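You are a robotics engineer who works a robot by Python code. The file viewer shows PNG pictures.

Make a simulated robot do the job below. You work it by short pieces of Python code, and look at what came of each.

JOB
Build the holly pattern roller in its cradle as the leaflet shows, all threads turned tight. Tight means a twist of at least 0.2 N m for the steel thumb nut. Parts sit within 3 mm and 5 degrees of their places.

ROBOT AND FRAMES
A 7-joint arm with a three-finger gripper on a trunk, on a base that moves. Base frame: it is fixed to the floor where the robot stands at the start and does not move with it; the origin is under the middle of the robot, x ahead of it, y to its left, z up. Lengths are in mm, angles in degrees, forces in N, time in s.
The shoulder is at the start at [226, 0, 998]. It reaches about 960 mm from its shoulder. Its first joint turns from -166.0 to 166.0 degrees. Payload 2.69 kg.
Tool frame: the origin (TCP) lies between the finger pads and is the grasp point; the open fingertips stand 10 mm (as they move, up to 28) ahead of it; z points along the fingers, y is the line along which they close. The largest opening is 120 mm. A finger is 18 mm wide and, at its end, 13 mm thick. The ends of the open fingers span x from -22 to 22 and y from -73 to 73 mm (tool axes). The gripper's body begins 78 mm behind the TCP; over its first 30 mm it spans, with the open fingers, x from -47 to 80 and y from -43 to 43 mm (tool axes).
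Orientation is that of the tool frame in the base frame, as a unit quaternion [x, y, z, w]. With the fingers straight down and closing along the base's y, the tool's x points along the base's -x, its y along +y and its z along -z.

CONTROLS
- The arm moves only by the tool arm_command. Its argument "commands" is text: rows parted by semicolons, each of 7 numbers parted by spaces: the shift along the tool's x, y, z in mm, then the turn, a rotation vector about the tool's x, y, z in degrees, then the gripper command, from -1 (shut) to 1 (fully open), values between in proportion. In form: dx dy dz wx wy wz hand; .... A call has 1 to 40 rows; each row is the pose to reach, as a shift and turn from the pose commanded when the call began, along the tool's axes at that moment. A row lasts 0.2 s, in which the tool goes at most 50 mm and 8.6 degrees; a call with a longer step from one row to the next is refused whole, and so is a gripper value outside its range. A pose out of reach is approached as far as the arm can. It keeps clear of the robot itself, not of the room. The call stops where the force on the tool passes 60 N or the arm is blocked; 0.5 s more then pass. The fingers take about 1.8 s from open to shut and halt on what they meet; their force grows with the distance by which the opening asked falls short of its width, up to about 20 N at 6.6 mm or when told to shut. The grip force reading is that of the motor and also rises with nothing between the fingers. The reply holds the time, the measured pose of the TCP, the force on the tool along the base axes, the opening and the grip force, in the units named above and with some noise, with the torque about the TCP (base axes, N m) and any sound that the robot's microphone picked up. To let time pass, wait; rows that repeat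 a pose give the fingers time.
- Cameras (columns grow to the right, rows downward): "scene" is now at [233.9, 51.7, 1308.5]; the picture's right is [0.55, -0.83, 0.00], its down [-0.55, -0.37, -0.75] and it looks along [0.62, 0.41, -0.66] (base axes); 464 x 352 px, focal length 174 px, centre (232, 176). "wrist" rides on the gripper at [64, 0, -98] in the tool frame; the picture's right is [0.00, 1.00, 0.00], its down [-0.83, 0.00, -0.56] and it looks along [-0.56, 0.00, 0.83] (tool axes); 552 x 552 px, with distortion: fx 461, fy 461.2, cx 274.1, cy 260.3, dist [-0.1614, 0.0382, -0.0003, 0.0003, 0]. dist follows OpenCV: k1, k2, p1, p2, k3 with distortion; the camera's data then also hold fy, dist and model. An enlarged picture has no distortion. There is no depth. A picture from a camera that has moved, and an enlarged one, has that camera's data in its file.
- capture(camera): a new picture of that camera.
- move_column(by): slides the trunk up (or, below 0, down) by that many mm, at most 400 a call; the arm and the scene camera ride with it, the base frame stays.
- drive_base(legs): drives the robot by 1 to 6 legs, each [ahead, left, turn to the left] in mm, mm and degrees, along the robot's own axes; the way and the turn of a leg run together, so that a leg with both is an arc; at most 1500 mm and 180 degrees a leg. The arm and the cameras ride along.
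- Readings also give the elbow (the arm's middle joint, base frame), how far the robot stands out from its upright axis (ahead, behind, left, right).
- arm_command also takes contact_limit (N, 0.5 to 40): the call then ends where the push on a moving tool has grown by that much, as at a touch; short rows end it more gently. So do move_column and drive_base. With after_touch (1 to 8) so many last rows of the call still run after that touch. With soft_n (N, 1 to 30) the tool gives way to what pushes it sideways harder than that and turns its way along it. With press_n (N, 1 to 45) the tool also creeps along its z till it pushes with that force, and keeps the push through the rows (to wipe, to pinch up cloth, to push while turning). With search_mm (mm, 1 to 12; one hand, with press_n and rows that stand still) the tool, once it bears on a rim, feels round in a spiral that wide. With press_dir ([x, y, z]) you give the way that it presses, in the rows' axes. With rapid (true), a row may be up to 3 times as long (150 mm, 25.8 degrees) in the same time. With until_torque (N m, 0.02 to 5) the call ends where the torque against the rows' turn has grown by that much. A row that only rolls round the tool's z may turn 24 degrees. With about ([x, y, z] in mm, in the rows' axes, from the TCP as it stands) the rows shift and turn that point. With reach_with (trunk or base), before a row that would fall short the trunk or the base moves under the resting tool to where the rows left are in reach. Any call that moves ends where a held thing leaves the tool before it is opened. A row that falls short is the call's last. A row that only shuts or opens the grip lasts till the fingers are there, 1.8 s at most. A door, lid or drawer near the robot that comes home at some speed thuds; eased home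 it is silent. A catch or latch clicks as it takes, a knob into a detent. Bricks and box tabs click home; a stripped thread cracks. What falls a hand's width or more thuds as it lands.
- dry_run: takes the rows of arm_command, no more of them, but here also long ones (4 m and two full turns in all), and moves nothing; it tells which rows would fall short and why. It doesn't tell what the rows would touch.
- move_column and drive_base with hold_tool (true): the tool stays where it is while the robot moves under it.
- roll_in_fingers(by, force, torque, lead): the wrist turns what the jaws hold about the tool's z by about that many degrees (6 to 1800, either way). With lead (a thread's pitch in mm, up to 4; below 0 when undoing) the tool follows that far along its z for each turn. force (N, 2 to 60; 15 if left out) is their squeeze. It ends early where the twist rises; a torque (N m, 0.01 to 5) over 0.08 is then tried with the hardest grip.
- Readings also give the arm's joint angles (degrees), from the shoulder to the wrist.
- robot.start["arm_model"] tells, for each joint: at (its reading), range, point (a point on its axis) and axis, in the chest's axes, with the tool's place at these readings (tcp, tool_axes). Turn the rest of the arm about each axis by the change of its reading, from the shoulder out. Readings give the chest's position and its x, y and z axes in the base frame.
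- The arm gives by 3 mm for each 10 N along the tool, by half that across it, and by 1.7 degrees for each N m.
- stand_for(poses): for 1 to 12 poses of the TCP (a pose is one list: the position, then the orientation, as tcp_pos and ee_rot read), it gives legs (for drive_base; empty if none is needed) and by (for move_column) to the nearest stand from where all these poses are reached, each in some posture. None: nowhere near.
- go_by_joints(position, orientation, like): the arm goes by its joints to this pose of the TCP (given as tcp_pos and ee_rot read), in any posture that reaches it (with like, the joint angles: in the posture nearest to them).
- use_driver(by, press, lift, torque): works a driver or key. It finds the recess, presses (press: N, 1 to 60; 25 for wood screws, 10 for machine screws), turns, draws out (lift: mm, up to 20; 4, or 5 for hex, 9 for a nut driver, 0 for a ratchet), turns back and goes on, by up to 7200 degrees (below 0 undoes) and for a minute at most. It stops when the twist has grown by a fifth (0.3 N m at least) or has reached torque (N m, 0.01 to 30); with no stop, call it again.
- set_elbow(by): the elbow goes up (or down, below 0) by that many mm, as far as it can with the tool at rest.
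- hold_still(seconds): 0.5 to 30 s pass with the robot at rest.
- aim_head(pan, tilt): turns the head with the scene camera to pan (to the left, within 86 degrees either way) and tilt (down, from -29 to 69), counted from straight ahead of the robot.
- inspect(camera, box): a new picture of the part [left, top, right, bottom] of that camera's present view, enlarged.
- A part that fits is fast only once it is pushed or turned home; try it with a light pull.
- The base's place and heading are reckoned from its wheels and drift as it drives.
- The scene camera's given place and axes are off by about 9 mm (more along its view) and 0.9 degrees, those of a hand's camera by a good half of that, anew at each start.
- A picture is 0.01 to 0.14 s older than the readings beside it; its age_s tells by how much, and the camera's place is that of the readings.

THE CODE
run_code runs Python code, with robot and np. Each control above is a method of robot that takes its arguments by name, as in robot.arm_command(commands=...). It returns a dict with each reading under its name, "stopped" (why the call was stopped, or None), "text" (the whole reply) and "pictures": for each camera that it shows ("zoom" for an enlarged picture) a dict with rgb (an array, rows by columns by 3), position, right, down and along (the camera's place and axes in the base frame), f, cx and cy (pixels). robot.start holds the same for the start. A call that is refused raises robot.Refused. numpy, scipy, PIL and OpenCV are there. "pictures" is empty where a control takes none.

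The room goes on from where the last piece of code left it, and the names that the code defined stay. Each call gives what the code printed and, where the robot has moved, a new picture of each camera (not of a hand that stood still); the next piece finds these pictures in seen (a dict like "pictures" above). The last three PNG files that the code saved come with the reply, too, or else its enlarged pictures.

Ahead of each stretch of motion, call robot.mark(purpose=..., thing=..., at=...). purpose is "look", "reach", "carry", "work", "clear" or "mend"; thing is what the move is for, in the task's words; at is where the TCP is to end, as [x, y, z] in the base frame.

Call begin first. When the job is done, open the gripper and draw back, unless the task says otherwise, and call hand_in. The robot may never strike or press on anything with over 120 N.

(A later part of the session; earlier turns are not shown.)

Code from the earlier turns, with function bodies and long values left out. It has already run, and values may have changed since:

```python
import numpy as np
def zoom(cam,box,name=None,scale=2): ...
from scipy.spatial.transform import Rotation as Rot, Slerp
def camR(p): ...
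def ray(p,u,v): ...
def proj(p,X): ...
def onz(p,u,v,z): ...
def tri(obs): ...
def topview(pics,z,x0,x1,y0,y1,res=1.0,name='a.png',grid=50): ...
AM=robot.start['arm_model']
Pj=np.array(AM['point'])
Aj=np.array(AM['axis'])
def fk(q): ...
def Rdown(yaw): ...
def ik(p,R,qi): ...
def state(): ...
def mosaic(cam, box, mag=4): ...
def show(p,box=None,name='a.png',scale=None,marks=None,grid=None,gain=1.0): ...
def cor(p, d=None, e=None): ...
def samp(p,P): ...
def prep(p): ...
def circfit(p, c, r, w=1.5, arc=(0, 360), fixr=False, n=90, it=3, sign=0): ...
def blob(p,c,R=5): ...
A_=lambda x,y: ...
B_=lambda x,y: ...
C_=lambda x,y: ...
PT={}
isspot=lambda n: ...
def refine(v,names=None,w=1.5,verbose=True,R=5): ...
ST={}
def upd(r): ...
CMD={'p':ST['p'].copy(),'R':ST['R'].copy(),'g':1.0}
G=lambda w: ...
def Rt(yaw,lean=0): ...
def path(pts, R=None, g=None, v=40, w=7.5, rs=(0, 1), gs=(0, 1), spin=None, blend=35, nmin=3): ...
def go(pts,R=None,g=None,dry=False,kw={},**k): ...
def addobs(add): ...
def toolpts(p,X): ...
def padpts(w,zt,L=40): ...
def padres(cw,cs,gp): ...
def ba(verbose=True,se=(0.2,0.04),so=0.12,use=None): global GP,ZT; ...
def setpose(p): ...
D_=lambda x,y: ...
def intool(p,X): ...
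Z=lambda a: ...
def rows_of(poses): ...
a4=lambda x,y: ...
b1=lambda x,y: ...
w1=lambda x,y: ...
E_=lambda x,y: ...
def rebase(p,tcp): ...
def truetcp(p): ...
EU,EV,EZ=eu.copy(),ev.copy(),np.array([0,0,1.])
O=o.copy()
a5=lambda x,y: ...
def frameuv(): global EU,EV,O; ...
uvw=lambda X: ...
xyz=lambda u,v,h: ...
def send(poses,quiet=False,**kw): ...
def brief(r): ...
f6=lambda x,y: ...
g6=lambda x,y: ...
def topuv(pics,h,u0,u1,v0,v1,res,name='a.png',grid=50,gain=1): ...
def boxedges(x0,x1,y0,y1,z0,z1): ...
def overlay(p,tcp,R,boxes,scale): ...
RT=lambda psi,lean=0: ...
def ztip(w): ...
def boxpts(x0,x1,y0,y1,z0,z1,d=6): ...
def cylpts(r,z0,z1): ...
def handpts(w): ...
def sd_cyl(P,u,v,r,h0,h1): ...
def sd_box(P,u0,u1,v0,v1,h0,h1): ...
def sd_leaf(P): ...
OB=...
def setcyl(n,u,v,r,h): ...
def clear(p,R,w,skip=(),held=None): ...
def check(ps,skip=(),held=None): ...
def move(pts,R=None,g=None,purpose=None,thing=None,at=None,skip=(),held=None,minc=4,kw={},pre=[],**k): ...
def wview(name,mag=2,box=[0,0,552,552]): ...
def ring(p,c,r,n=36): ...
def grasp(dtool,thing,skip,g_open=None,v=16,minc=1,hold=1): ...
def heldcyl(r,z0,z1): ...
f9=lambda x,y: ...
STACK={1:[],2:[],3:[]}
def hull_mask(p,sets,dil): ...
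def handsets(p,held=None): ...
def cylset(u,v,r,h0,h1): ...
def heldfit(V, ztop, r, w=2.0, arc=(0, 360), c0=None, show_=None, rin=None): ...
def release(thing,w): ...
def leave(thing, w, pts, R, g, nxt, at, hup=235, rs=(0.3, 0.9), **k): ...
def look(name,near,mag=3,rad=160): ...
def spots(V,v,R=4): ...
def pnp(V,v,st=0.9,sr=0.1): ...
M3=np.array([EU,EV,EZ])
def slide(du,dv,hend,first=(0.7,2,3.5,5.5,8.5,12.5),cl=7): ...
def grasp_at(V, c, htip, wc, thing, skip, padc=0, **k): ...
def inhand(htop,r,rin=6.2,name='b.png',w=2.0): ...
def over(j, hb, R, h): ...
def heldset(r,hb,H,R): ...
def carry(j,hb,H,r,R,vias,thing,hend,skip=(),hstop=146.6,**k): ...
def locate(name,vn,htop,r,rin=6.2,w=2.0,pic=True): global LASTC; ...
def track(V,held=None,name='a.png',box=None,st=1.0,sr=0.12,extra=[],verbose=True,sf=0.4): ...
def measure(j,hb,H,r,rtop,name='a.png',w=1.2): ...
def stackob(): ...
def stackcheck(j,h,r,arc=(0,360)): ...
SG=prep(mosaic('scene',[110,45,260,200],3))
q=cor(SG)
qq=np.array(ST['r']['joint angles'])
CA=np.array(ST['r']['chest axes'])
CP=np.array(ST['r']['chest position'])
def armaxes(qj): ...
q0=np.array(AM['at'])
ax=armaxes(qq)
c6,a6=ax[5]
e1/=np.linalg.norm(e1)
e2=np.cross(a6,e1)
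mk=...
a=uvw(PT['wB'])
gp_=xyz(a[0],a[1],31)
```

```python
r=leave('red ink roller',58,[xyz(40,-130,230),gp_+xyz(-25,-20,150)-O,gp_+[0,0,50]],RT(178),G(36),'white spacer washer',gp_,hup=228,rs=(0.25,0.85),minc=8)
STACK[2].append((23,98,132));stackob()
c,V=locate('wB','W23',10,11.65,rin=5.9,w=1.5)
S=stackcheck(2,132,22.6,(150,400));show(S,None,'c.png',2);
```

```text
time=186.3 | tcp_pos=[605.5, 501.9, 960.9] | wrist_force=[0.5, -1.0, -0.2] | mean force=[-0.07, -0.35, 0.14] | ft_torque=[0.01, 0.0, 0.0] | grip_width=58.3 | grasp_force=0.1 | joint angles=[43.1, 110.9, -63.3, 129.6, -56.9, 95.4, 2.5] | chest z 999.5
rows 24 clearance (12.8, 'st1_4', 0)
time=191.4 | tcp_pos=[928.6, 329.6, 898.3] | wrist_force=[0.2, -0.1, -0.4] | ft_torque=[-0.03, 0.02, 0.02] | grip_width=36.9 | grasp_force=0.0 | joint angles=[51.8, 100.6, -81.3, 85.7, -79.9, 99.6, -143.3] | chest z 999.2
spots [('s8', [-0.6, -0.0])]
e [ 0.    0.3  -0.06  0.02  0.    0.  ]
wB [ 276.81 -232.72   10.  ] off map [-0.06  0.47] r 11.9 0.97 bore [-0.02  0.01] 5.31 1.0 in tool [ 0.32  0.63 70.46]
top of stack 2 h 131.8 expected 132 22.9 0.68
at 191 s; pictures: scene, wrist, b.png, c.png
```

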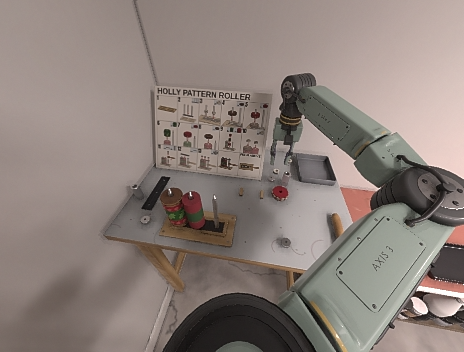

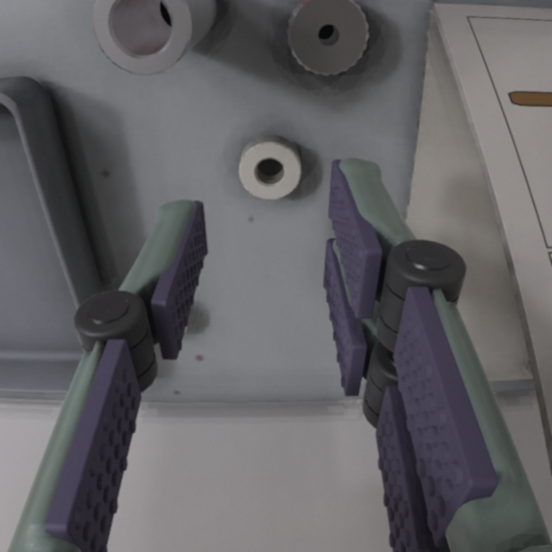

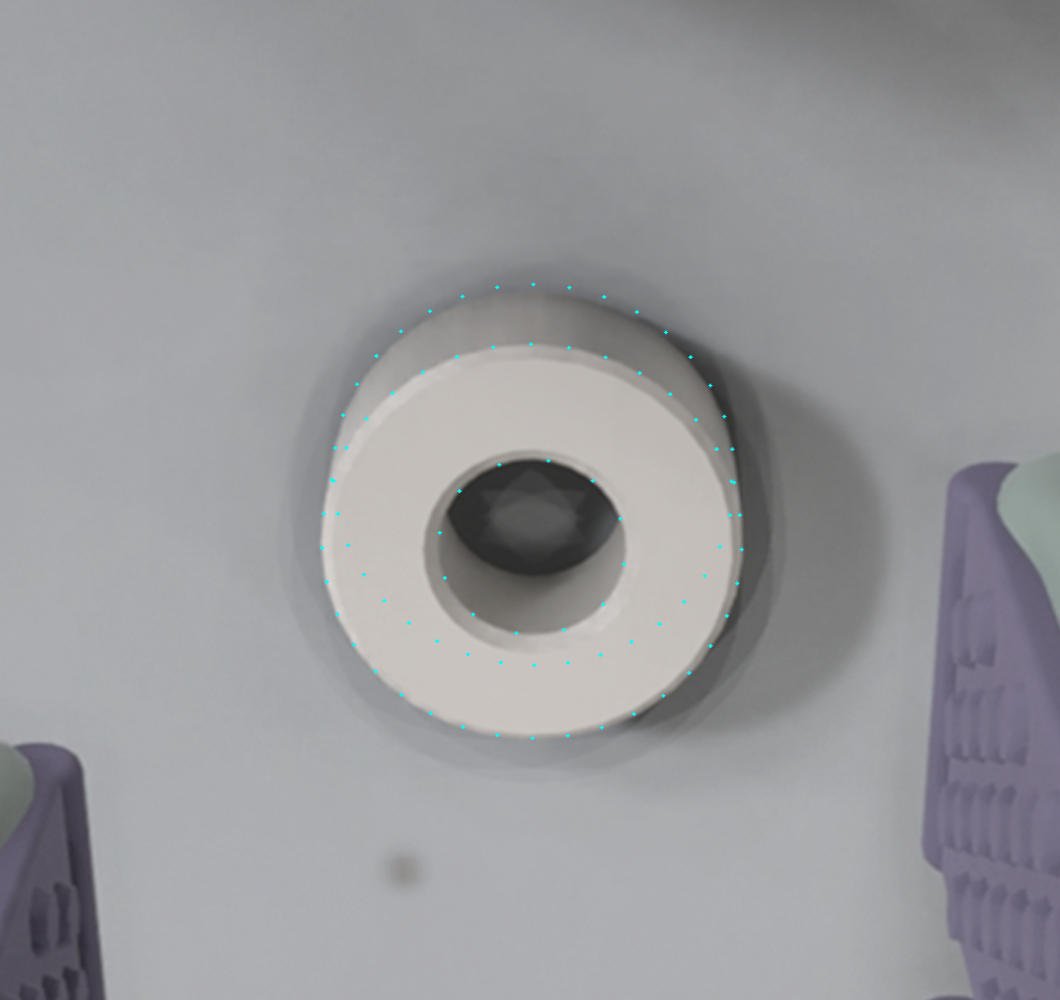

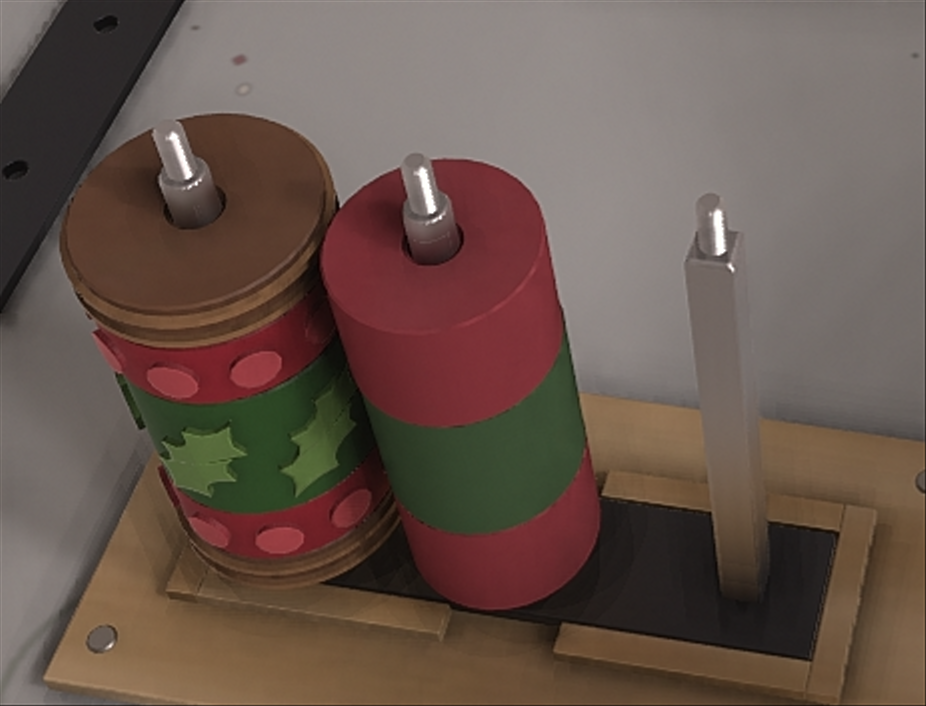

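```python
W23=V
r=grasp_at(V,c,3,24,'white spacer washer',['wB'])
h1,h2,V=inhand(10,11.7,rin=5.9,w=1.2)
assert 21<r['grip_width']<25 and np.abs(h1[:2]).max()<2.5
OB.pop('wB');hb=np.array([-0.3,0.35,h1[2]+10+(h1[0]+0.1)*1.0]);print(hb)
r=carry(1,hb,10,12,RT(178),[CMD['p']+[0,0,75],CMD['p']+xyz(-50,-15,160)-O,xyz(50,-110,228)],'white spacer washer',132)
assert not r['stopped']
d,err,V=measure(1,hb,10,12,11.7)
```

```text
arm err [ 0.56 -0.09 -0.54] move [ -0.15   0.51 -49.87]
clearance (14.3, 'leaf', 4)
time=193.7 | tcp_pos=[926.8, 330.4, 847.0] | wrist_force=[-0.3, 0.3, -0.4] | mean force=[0.16, 0.15, 0.04] | ft_torque=[-0.01, 0.02, -0.01] | grip_width=23.0 | grasp_force=20.1 | joint angles=[52.6, 96.9, -84.6, 88.5, -83.2, 95.7, -142.3] | chest z 999.2
spots []
tcp [ 276.5  -232.58   29.93] held tool [-0.55  0.31 19.92] r 11.97 0.89 by size [ 1.08  0.38 17.32] bore [-1.14  0.14 19.92] 5.93 0.96
[-0.3   0.35 29.47]
rows 18 clearance (14.4, 'leaf', 0)
time=197.8 | tcp_pos=[597.2, 555.1, 1013.3] | wrist_force=[-0.1, 0.5, -1.3] | ft_torque=[-0.03, -0.02, 0.0] | grip_width=23.0 | grasp_force=19.7 | joint angles=[31.9, 114.4, -61.1, 119.2, -54.0, 100.6, -81.7] | chest z 999.3
time=199.1 | tcp_pos=[595.7, 553.3, 994.5] | wrist_force=[0.4, 1.0, -0.1] | ft_torque=[0.0, 0.01, 0.01] | grip_width=23.0 | grasp_force=19.8 | joint angles=[32.1, 113.1, -62.8, 121.5, -55.7, 98.8, -81.0] | chest z 999.2
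e [ 0.56  0.48 -0.33  0.03 -0.   -0.04] frame [ 0.04 -0.05  0.  ] n 225 inl 0.91 
tcp err [0.08 0.35 0.14] bottom [  0.14  56.35 146.74] top seen - model [ 0.44 -0.02  0.  ] r 11.38 0.93 rod - part [-0.4  -0.36]
at 199 s; pictures: scene, wrist, b.png, a.png
```

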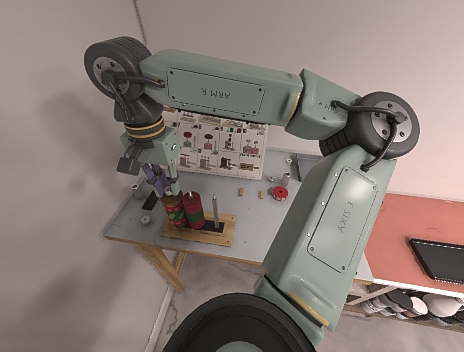

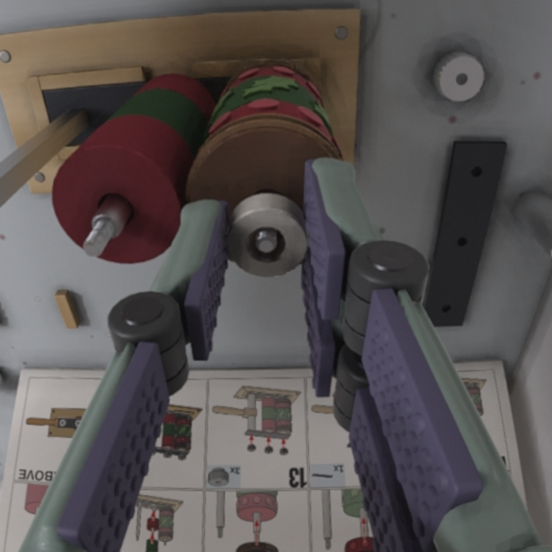

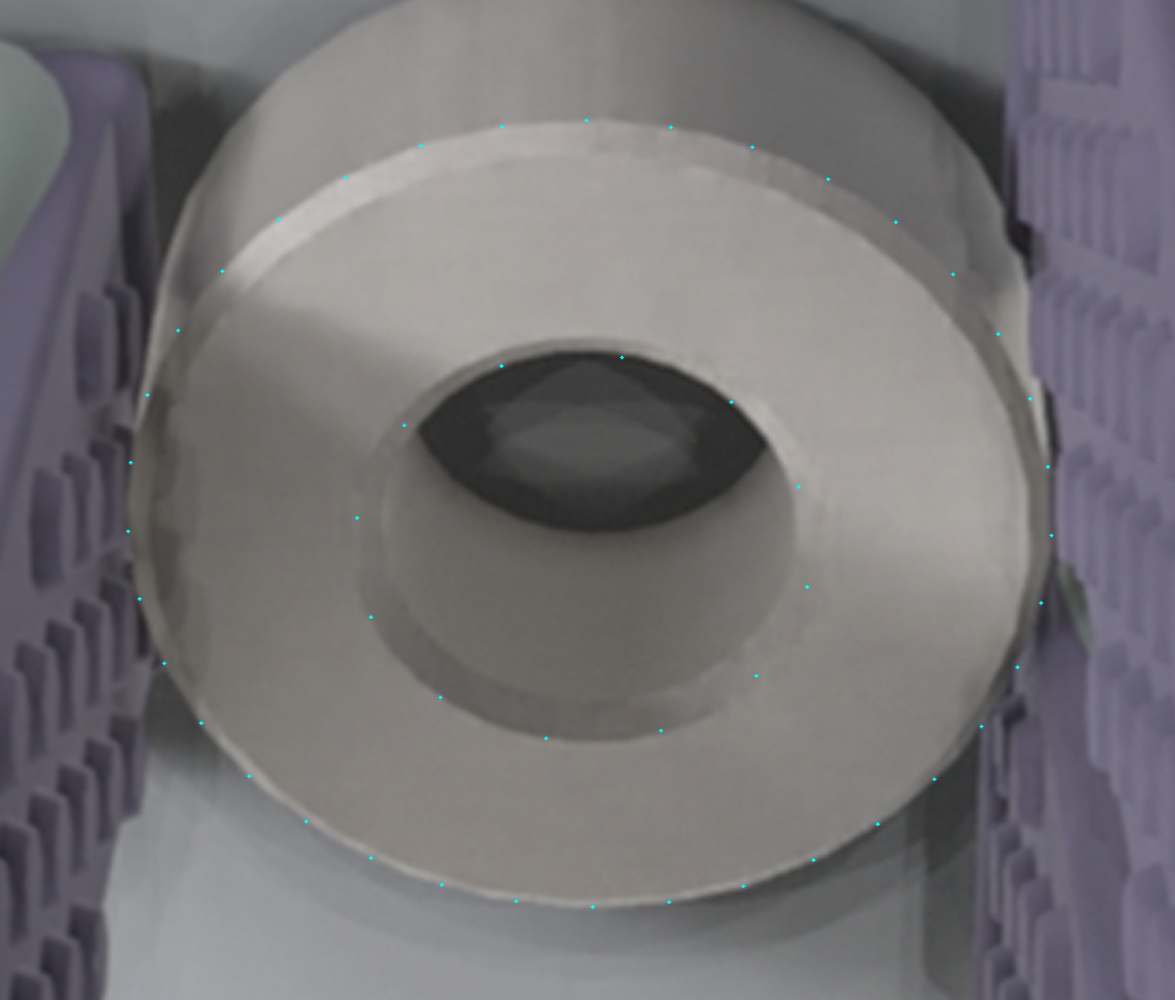

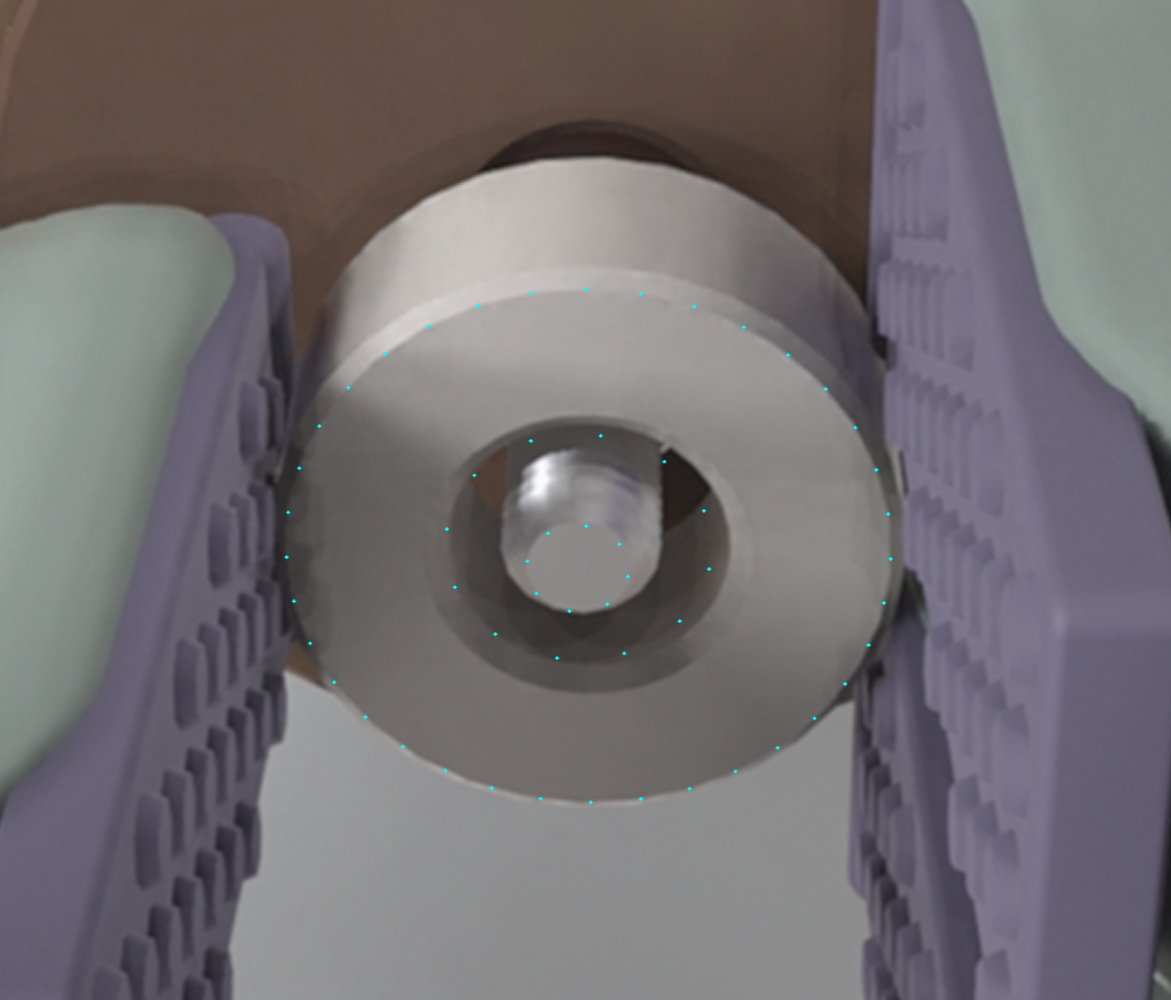

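```python
W24=V
r=slide(-0.2,-0.2,133.0+hb[2]);print(uvw(CMD['p']))
assert uvw(CMD['p'])[2]<135+hb[2]
a=uvw(PT['wA']);gp_=xyz(a[0],a[1],31)
print([(ps_,min(clear(gp_+[0,0,z],RT(ps_),35,['wA']) for z in range(0,130,10))) for ps_ in(95,100,105,110)])
r=leave('white spacer washer',36,[xyz(60,-130,222),gp_+xyz(-70,-10,160)-O,gp_+[0,0,50]],RT(103),G(35),'white spacer washer',gp_,hup=225,rs=(0.2,0.8),minc=2.5)
STACK[1].append((12,132,142));stackob()
c,V=locate('wA','W25',10,11.7,rin=5.9,w=1.5)
topuv([cor(V)],24,290,430,-360,-230,0.2,'a.png',10);
```

```text
time=200.8 | tcp_pos=[595.4, 553.2, 981.1] | wrist_force=[0.2, 0.6, 2.0] | ft_torque=[-0.01, -0.01, -0.02] | grip_width=23.0 | grasp_force=20.1 | joint angles=[32.3, 112.2, -64.1, 123.0, -56.9, 97.7, -80.6] | chest z 999.3
[ -0.37  55.48 162.47]
[(95, (5.3, 'tray')), (100, (7.0, 'tray')), (105, (8.9, 'tray')), (110, (6.6, 'tray'))]
time=201.6 | tcp_pos=[595.5, 553.2, 981.0] | wrist_force=[0.0, 0.2, 0.4] | mean force=[-0.12, 0.1, 0.38] | ft_torque=[-0.02, 0.0, -0.01] | grip_width=36.1 | grasp_force=0.0 | joint angles=[32.3, 112.2, -64.1, 123.0, -56.9, 97.8, -80.6] | chest z 999.2
rows 20 clearance (4.5, 'st1_5', 0)
time=206.1 | tcp_pos=[1012.1, 290.7, 898.9] | wrist_force=[0.0, -0.9, -0.3] | ft_torque=[-0.01, 0.01, 0.02] | grip_width=36.1 | grasp_force=0.0 | joint angles=[43.1, 101.4, -85.8, 61.0, -81.7, 99.2, -85.0] | chest z 997.4
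spots [('s9', [1.0, 0.4])]
e [-0.9  -0.06 -0.1  -0.    0.03  0.01]
wA [ 351.37 -286.82   10.  ] off map [-0.05  0.53] r 12.05 0.98 bore [-0.11 -0.59] 5.83 0.82 in tool [ 0.57  1.29 70.45]
at 206 s; pictures: scene, wrist, b.png, a.png
```

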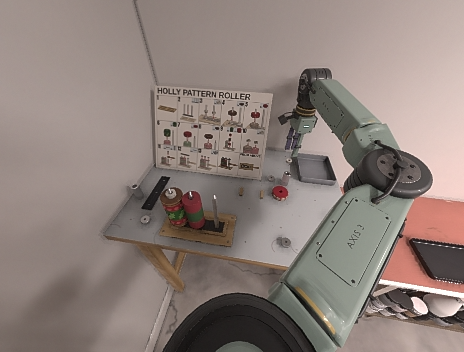

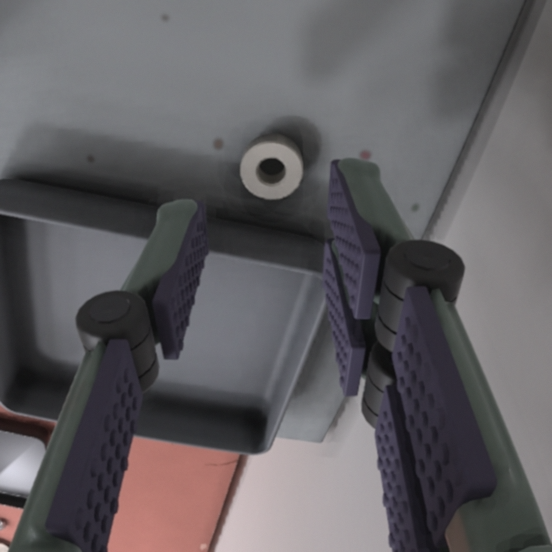

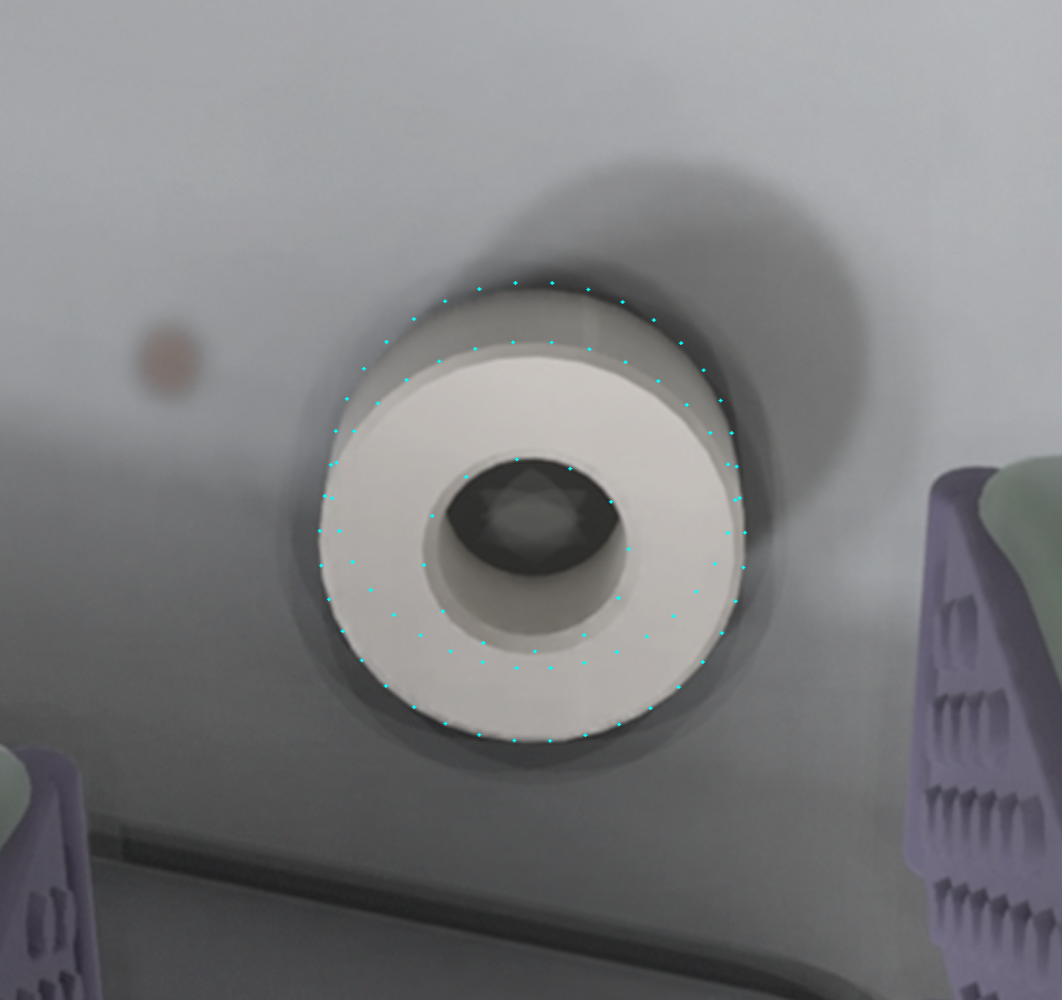

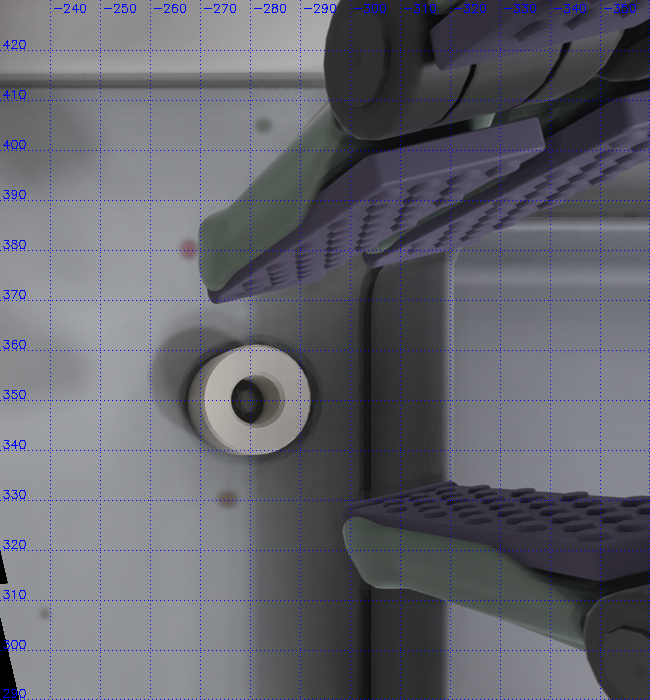

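```python
c=c-0.4*CMD['R'][:,0]
r=grasp_at(V,c,3.3,24,'white spacer washer',['wA'])
h1,h2,V=inhand(10,11.7,rin=5.9,w=1.2)
assert 21<r['grip_width']<25 and np.abs(h1[:2]).max()<2.5
OB.pop('wA');hb=np.array([-0.3,0.35,h1[2]+10+(h1[0]+0.3)*0.8]);print(hb)
r=carry(2,hb,10,12,RT(100),[CMD['p']+[0,0,75],CMD['p']+xyz(-110,-10,160)-O,xyz(60,-120,228)],'white spacer washer',132)
assert not r['stopped']
d,err,V=measure(2,hb,10,12,11.7)
```

```text
arm err [-0.94 -0.61 -0.55] move [  0.48   0.35 -49.56]
clearance (8.4, 'tray', 2)
time=208.0 | tcp_pos=[1011.9, 293.4, 850.0] | wrist_force=[0.0, -0.1, -0.2] | mean force=[-0.22, -0.06, 0.09] | ft_torque=[-0.01, 0.03, 0.01] | grip_width=22.8 | grasp_force=19.8 | joint angles=[44.0, 97.8, -87.9, 63.7, -83.7, 95.3, -83.7] | chest z 997.4
spots []
tcp [ 351.76 -286.79   31.04] held tool [-0.79  0.06 21.04] r 11.61 0.97 by size [-1.33  0.03 21.9 ] bore [-1.01  0.18 21.04] 5.96 0.96
[-0.3   0.35 30.65]
rows 19 clearance (7.1, 'tray', 0)
time=212.1 | tcp_pos=[606.4, 502.0, 1013.0] | wrist_force=[-0.1, -0.3, 0.4] | ft_torque=[-0.03, -0.01, 0.0] | grip_width=22.8 | grasp_force=19.5 | joint angles=[43.1, 114.7, -57.8, 123.6, -51.1, 100.0, -9.7] | chest z 997.2
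time=213.4 | tcp_pos=[606.8, 503.3, 995.8] | wrist_force=[0.3, -1.5, 0.0] | ft_torque=[0.02, -0.01, -0.03] | grip_width=22.8 | grasp_force=20.4 | joint angles=[43.3, 113.6, -59.6, 125.6, -52.8, 98.3, -9.2] | chest z 997.3
e [ 0.43  0.47 -0.03  0.03 -0.02  0.05] frame [-0.13  0.05  0.07] n 136 inl 0.85 
tcp err [ 0.57 -0.47 -0.08] bottom [  0.33   3.52 146.52] top seen - model [-0.1  -0.28  0.  ] r 11.52 0.99 rod - part [-0.48  0.86]
at 213 s; pictures: scene, wrist, b.png, a.png
```

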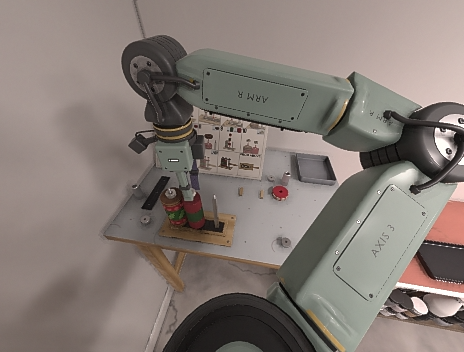

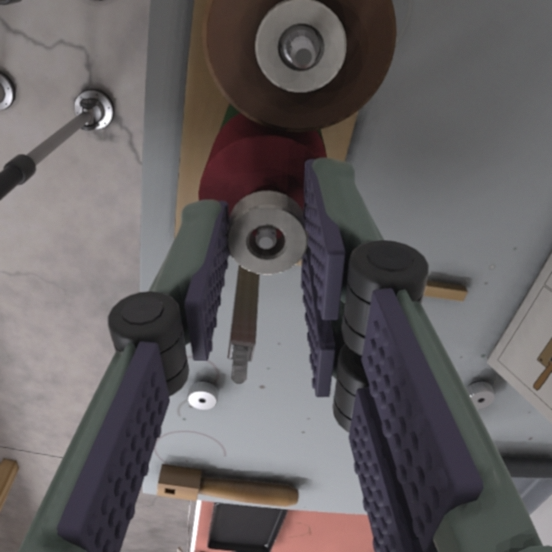

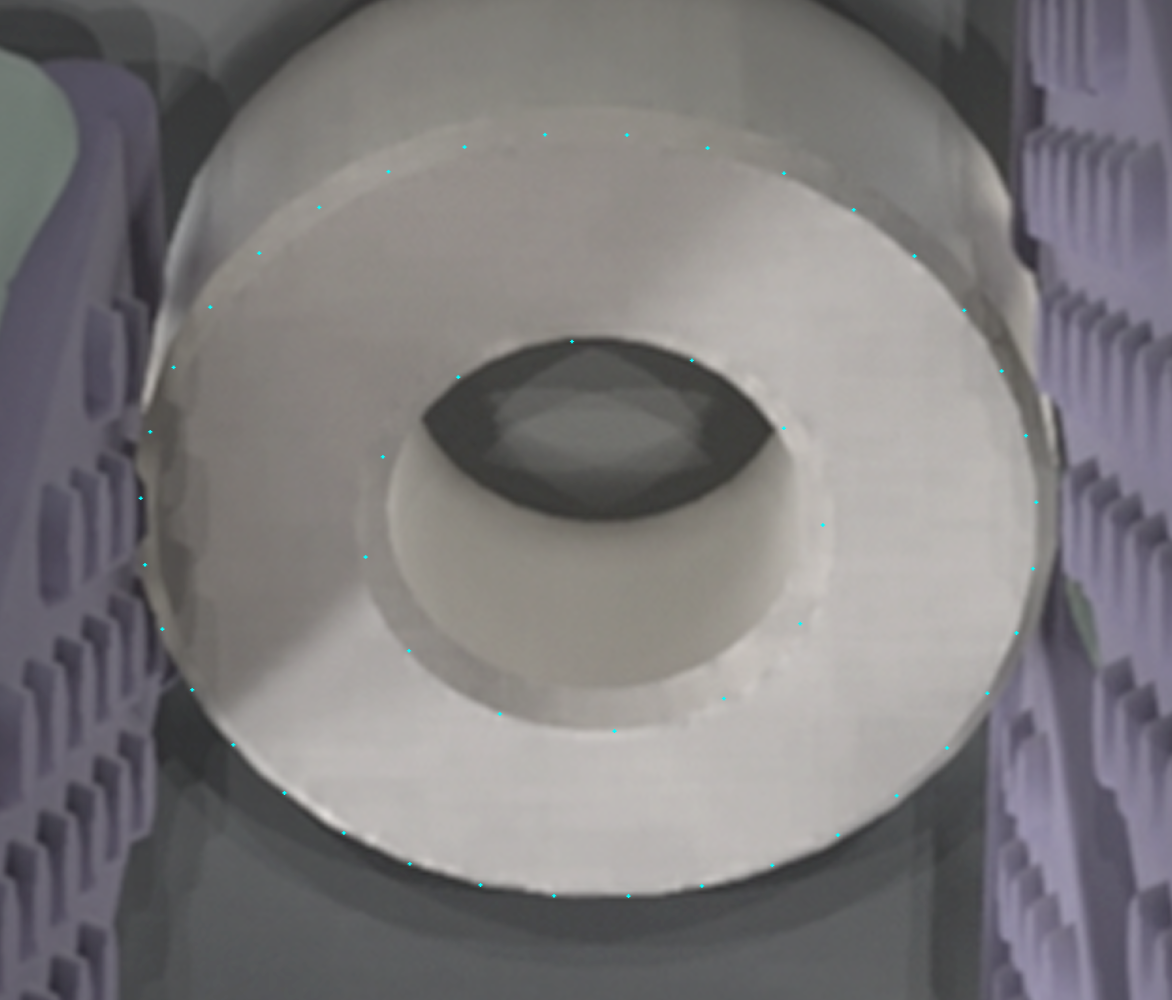

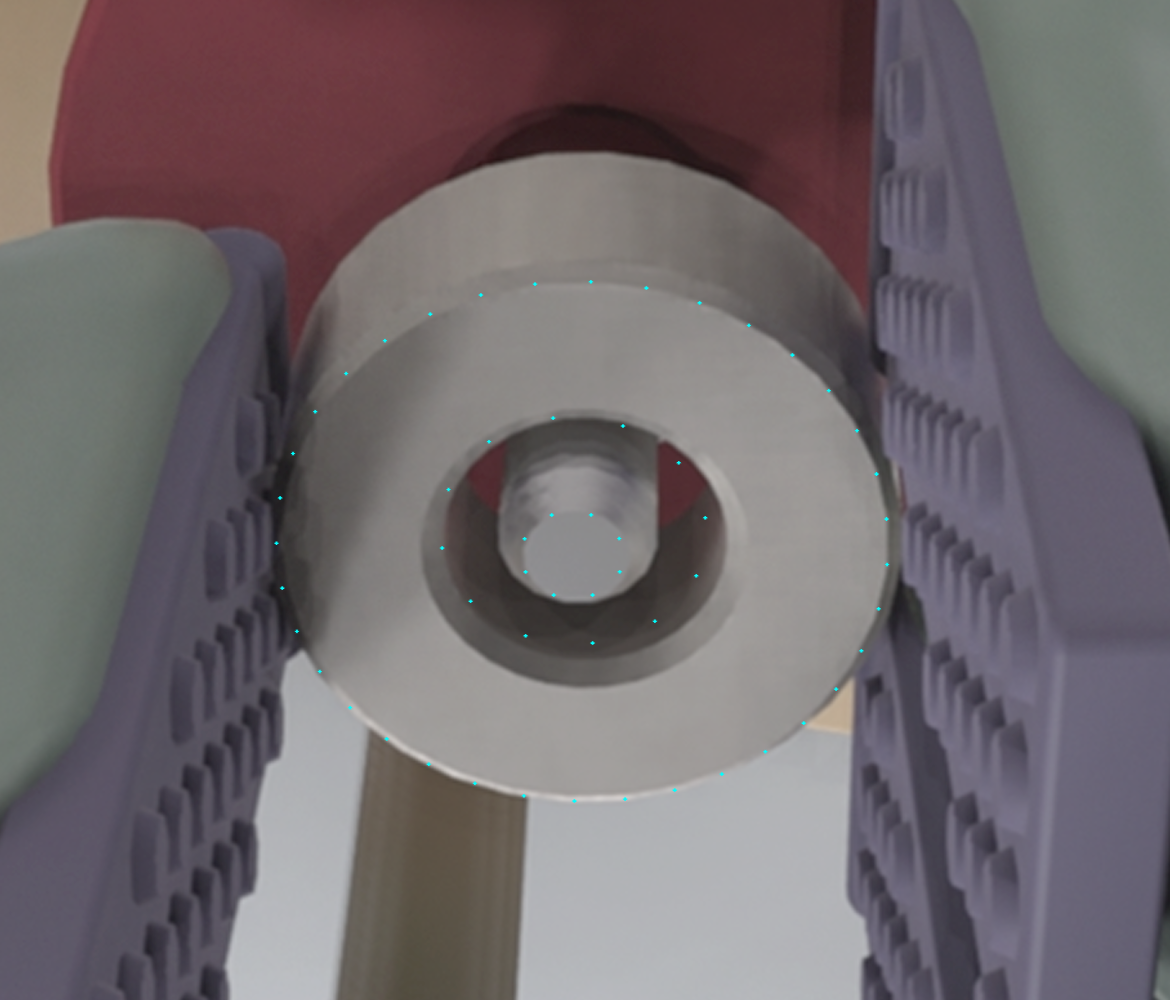

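```python
r=slide(-0.2,0.5,133.0+hb[2]);print(uvw(CMD['p']))
assert uvw(CMD['p'])[2]<135+hb[2]
a=uvw(PT['sleeveR']);gp_=xyz(a[0],a[1],30+28)
print([(ps_,min(clear(gp_+[0,0,z],RT(ps_),37,['sleeveR']) for z in range(0,130,10))) for ps_ in(80,90,100,110,120)])
r=leave('white spacer washer',36,[xyz(60,-130,222),gp_+xyz(-10,0,140)-O,gp_+[0,0,55]],RT(105),G(37),'steel sleeve',gp_,hup=225,rs=(0.2,0.8),minc=2.5)
STACK[2].append((12,132,142));stackob()
c,V=locate('sleeveR','W26',54,11.9,rin=8.28,w=1.5)
S=stackcheck(2,142,11.8);show(S,None,'c.png',2);
```

```text
time=215.3 | tcp_pos=[607.0, 503.7, 982.9] | wrist_force=[-0.9, -0.8, 2.5] | ft_torque=[0.02, -0.01, 0.02] | grip_width=22.8 | grasp_force=19.9 | joint angles=[43.1, 112.9, -61.2, 126.9, -54.2, 97.0, -8.8] | chest z 997.3
[ -0.72   4.78 163.65]
[(80, (10.3, 'dirty')), (90, (10.3, 'dirty')), (100, (10.4, 'dirty')), (110, (11.4, 'dirty')), (120, (14.1, 'dirty'))]
time=215.8 | tcp_pos=[607.2, 504.0, 981.4] | wrist_force=[-0.3, -1.2, -0.1] | mean force=[-0.14, -0.63, 0.54] | ft_torque=[-0.02, 0.02, -0.04] | grip_width=36.0 | grasp_force=0.0 | joint angles=[43.1, 112.9, -61.2, 127.0, -54.3, 96.9, -8.8] | chest z 997.2
rows 13 clearance (7.2, 'st2_3', 0)
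time=218.8 | tcp_pos=[874.2, 288.8, 932.1] | wrist_force=[0.1, -1.1, -0.1] | ft_torque=[0.02, 0.0, -0.01] | grip_width=36.0 | grasp_force=0.0 | joint angles=[62.3, 104.2, -77.6, 96.2, -74.4, 100.6, -69.0] | chest z 997.4
spots [('s4', [0.1, 0.5])]
e [-0.19  0.34  0.03  0.01  0.01  0.01]
sleeveR [ 217.13 -261.84   54.  ] off map [-0.03 -0.11] r 11.88 1.0 bore [ 0.01 -0.01] 8.26 1.0 in tool [ 0.3   0.63 58.95]
top of stack 2 h 142.6 expected 142 12.0 0.92
at 219 s; pictures: scene, wrist, b.png, c.png
```

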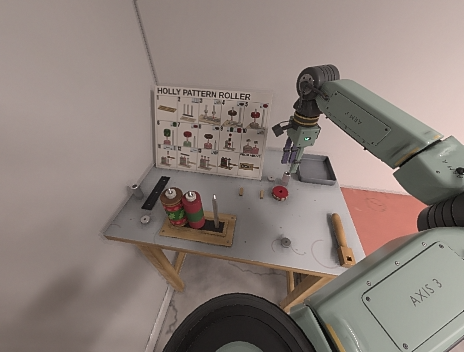

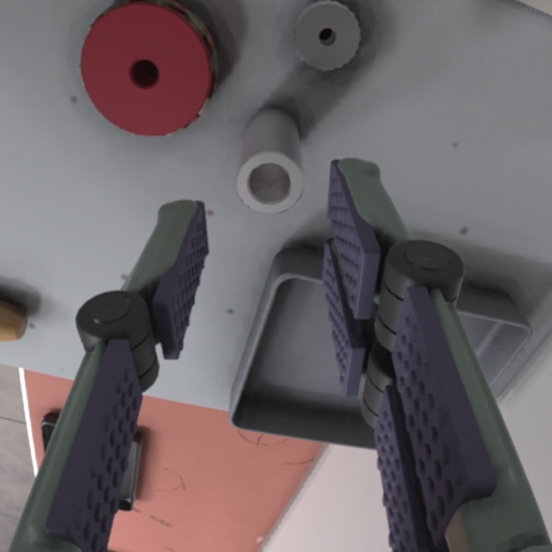

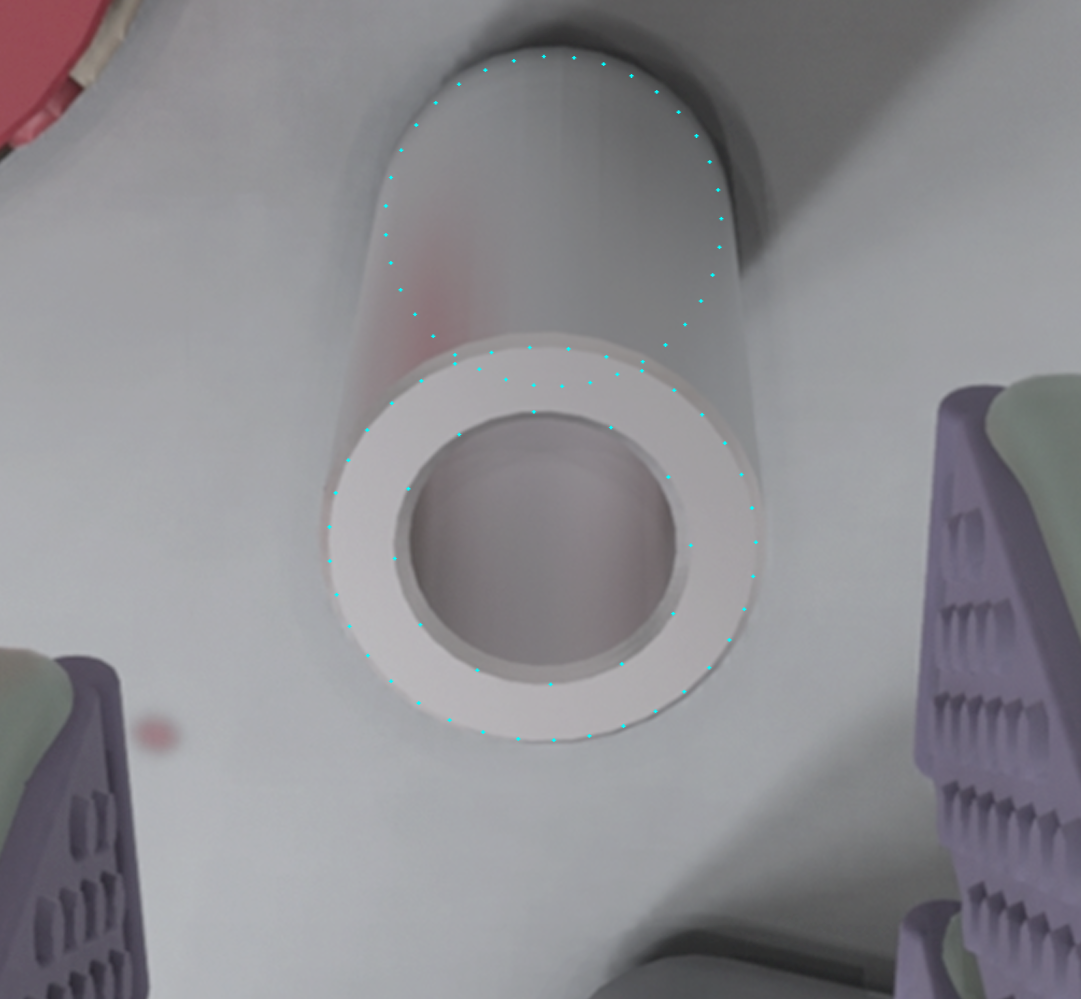

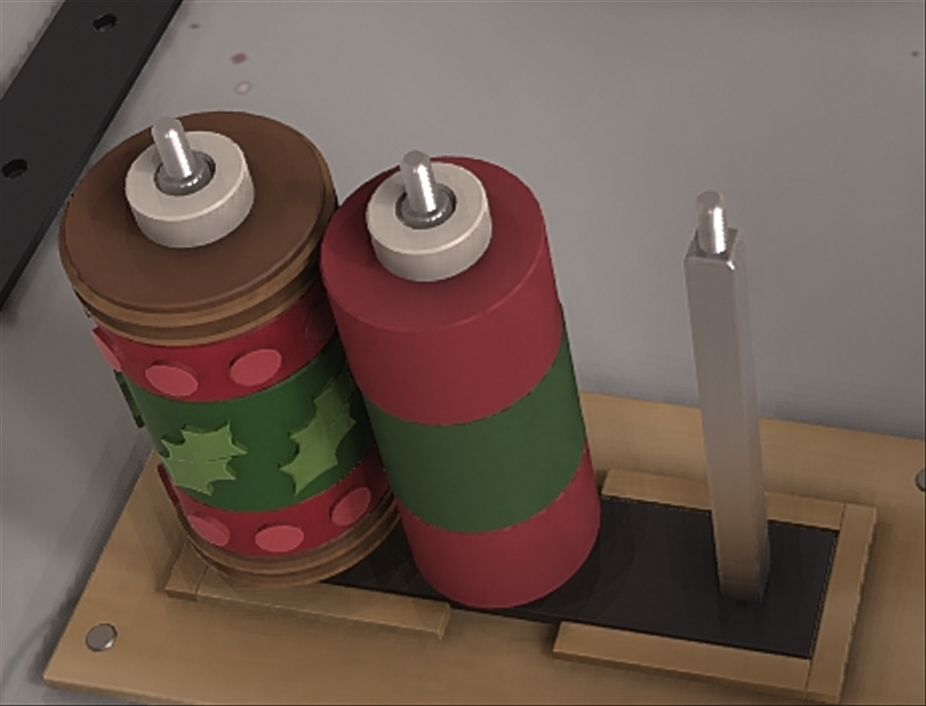

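```python
r=grasp_at(V,c,30,25,'steel sleeve',['sleeveR'])
h1,h2,V=inhand(54,11.9,rin=8.27,w=1.5)
assert 21<r['grip_width']<26 and np.abs(h1[:2]).max()<2.5
OB.pop('sleeveR');hb=(h1+h2)/2+[0,0,54];print(hb)
r=carry(3,hb,54,12.5,RT(100),[CMD['p']+[0,0,130],xyz(50,-100,252)],'steel sleeve',28)
assert not r['stopped']
d,err,V=measure(3,hb,54,12.5,11.9)
track(V,heldset(13.5,hb,54,CMD['R']),name='c.png')
```

```text
arm err [-0.44 -0.43 -0.05] move [  0.11   0.05 -55.  ]
clearance (10.8, 'dirty', 4)
time=220.9 | tcp_pos=[876.6, 290.0, 875.4] | wrist_force=[0.6, 0.4, -0.2] | mean force=[-0.05, 0.12, 0.03] | ft_torque=[0.0, 0.0, -0.01] | grip_width=23.5 | grasp_force=19.9 | joint angles=[63.0, 100.2, -82.0, 99.5, -78.6, 96.3, -67.9] | chest z 997.4
spots []
tcp [ 217.71 -261.57   57.25] held tool [-0.46 -0.05  3.25] r 12.15 0.96 by size [0.98 0.01 1.28] bore [-0.52  0.16  3.25] 8.33 1.0
[ 0.26 -0.02 56.27]
rows 14 clearance (15.5, 'dirty', 0)
time=224.2 | tcp_pos=[619.3, 444.1, 1040.9] | wrist_force=[0.4, 0.5, -0.6] | ft_torque=[0.01, -0.01, -0.01] | grip_width=23.5 | grasp_force=19.8 | joint angles=[56.7, 117.2, -52.7, 123.4, -46.0, 101.4, -20.4] | chest z 997.3
time=225.4 | tcp_pos=[620.7, 444.5, 1021.0] | wrist_force=[-0.5, 0.5, -0.5] | ft_torque=[0.01, 0.05, 0.0] | grip_width=23.5 | grasp_force=19.9 | joint angles=[57.0, 115.8, -54.4, 125.9, -47.7, 99.6, -19.9] | chest z 997.3
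e [ 0.51  0.38  0.18  0.03  0.01 -0.01] frame [-0.14 -0.01 -0.  ] n 158 inl 0.94 
tcp err [ 0.82 -0.5  -0.43] bottom [  0.5  -56.38 146.17] top seen - model [ 0.52 -0.08  0.  ] r 11.87 0.94 rod - part [-1.24  0.53]
e [ 0.51  0.38  0.18  0.03  0.01 -0.01] frame [-0.14 -0.01 -0.  ] n 158 inl 0.94 {'bu-1': 0.0, 'bu1': -0.0, 'bv-1': -0.02, 'iu-1': -0.2, 'iu1': 0.18, 'iv-1': -0.4, 'rod2t-1': 0.02, 'rod2t1': -0.72, 'rodtip2': 0.04, 'scrBR': -0.05, 'scrFR': -0.06}
at 225 s; pictures: scene, wrist, b.png, a.png, c.png
```

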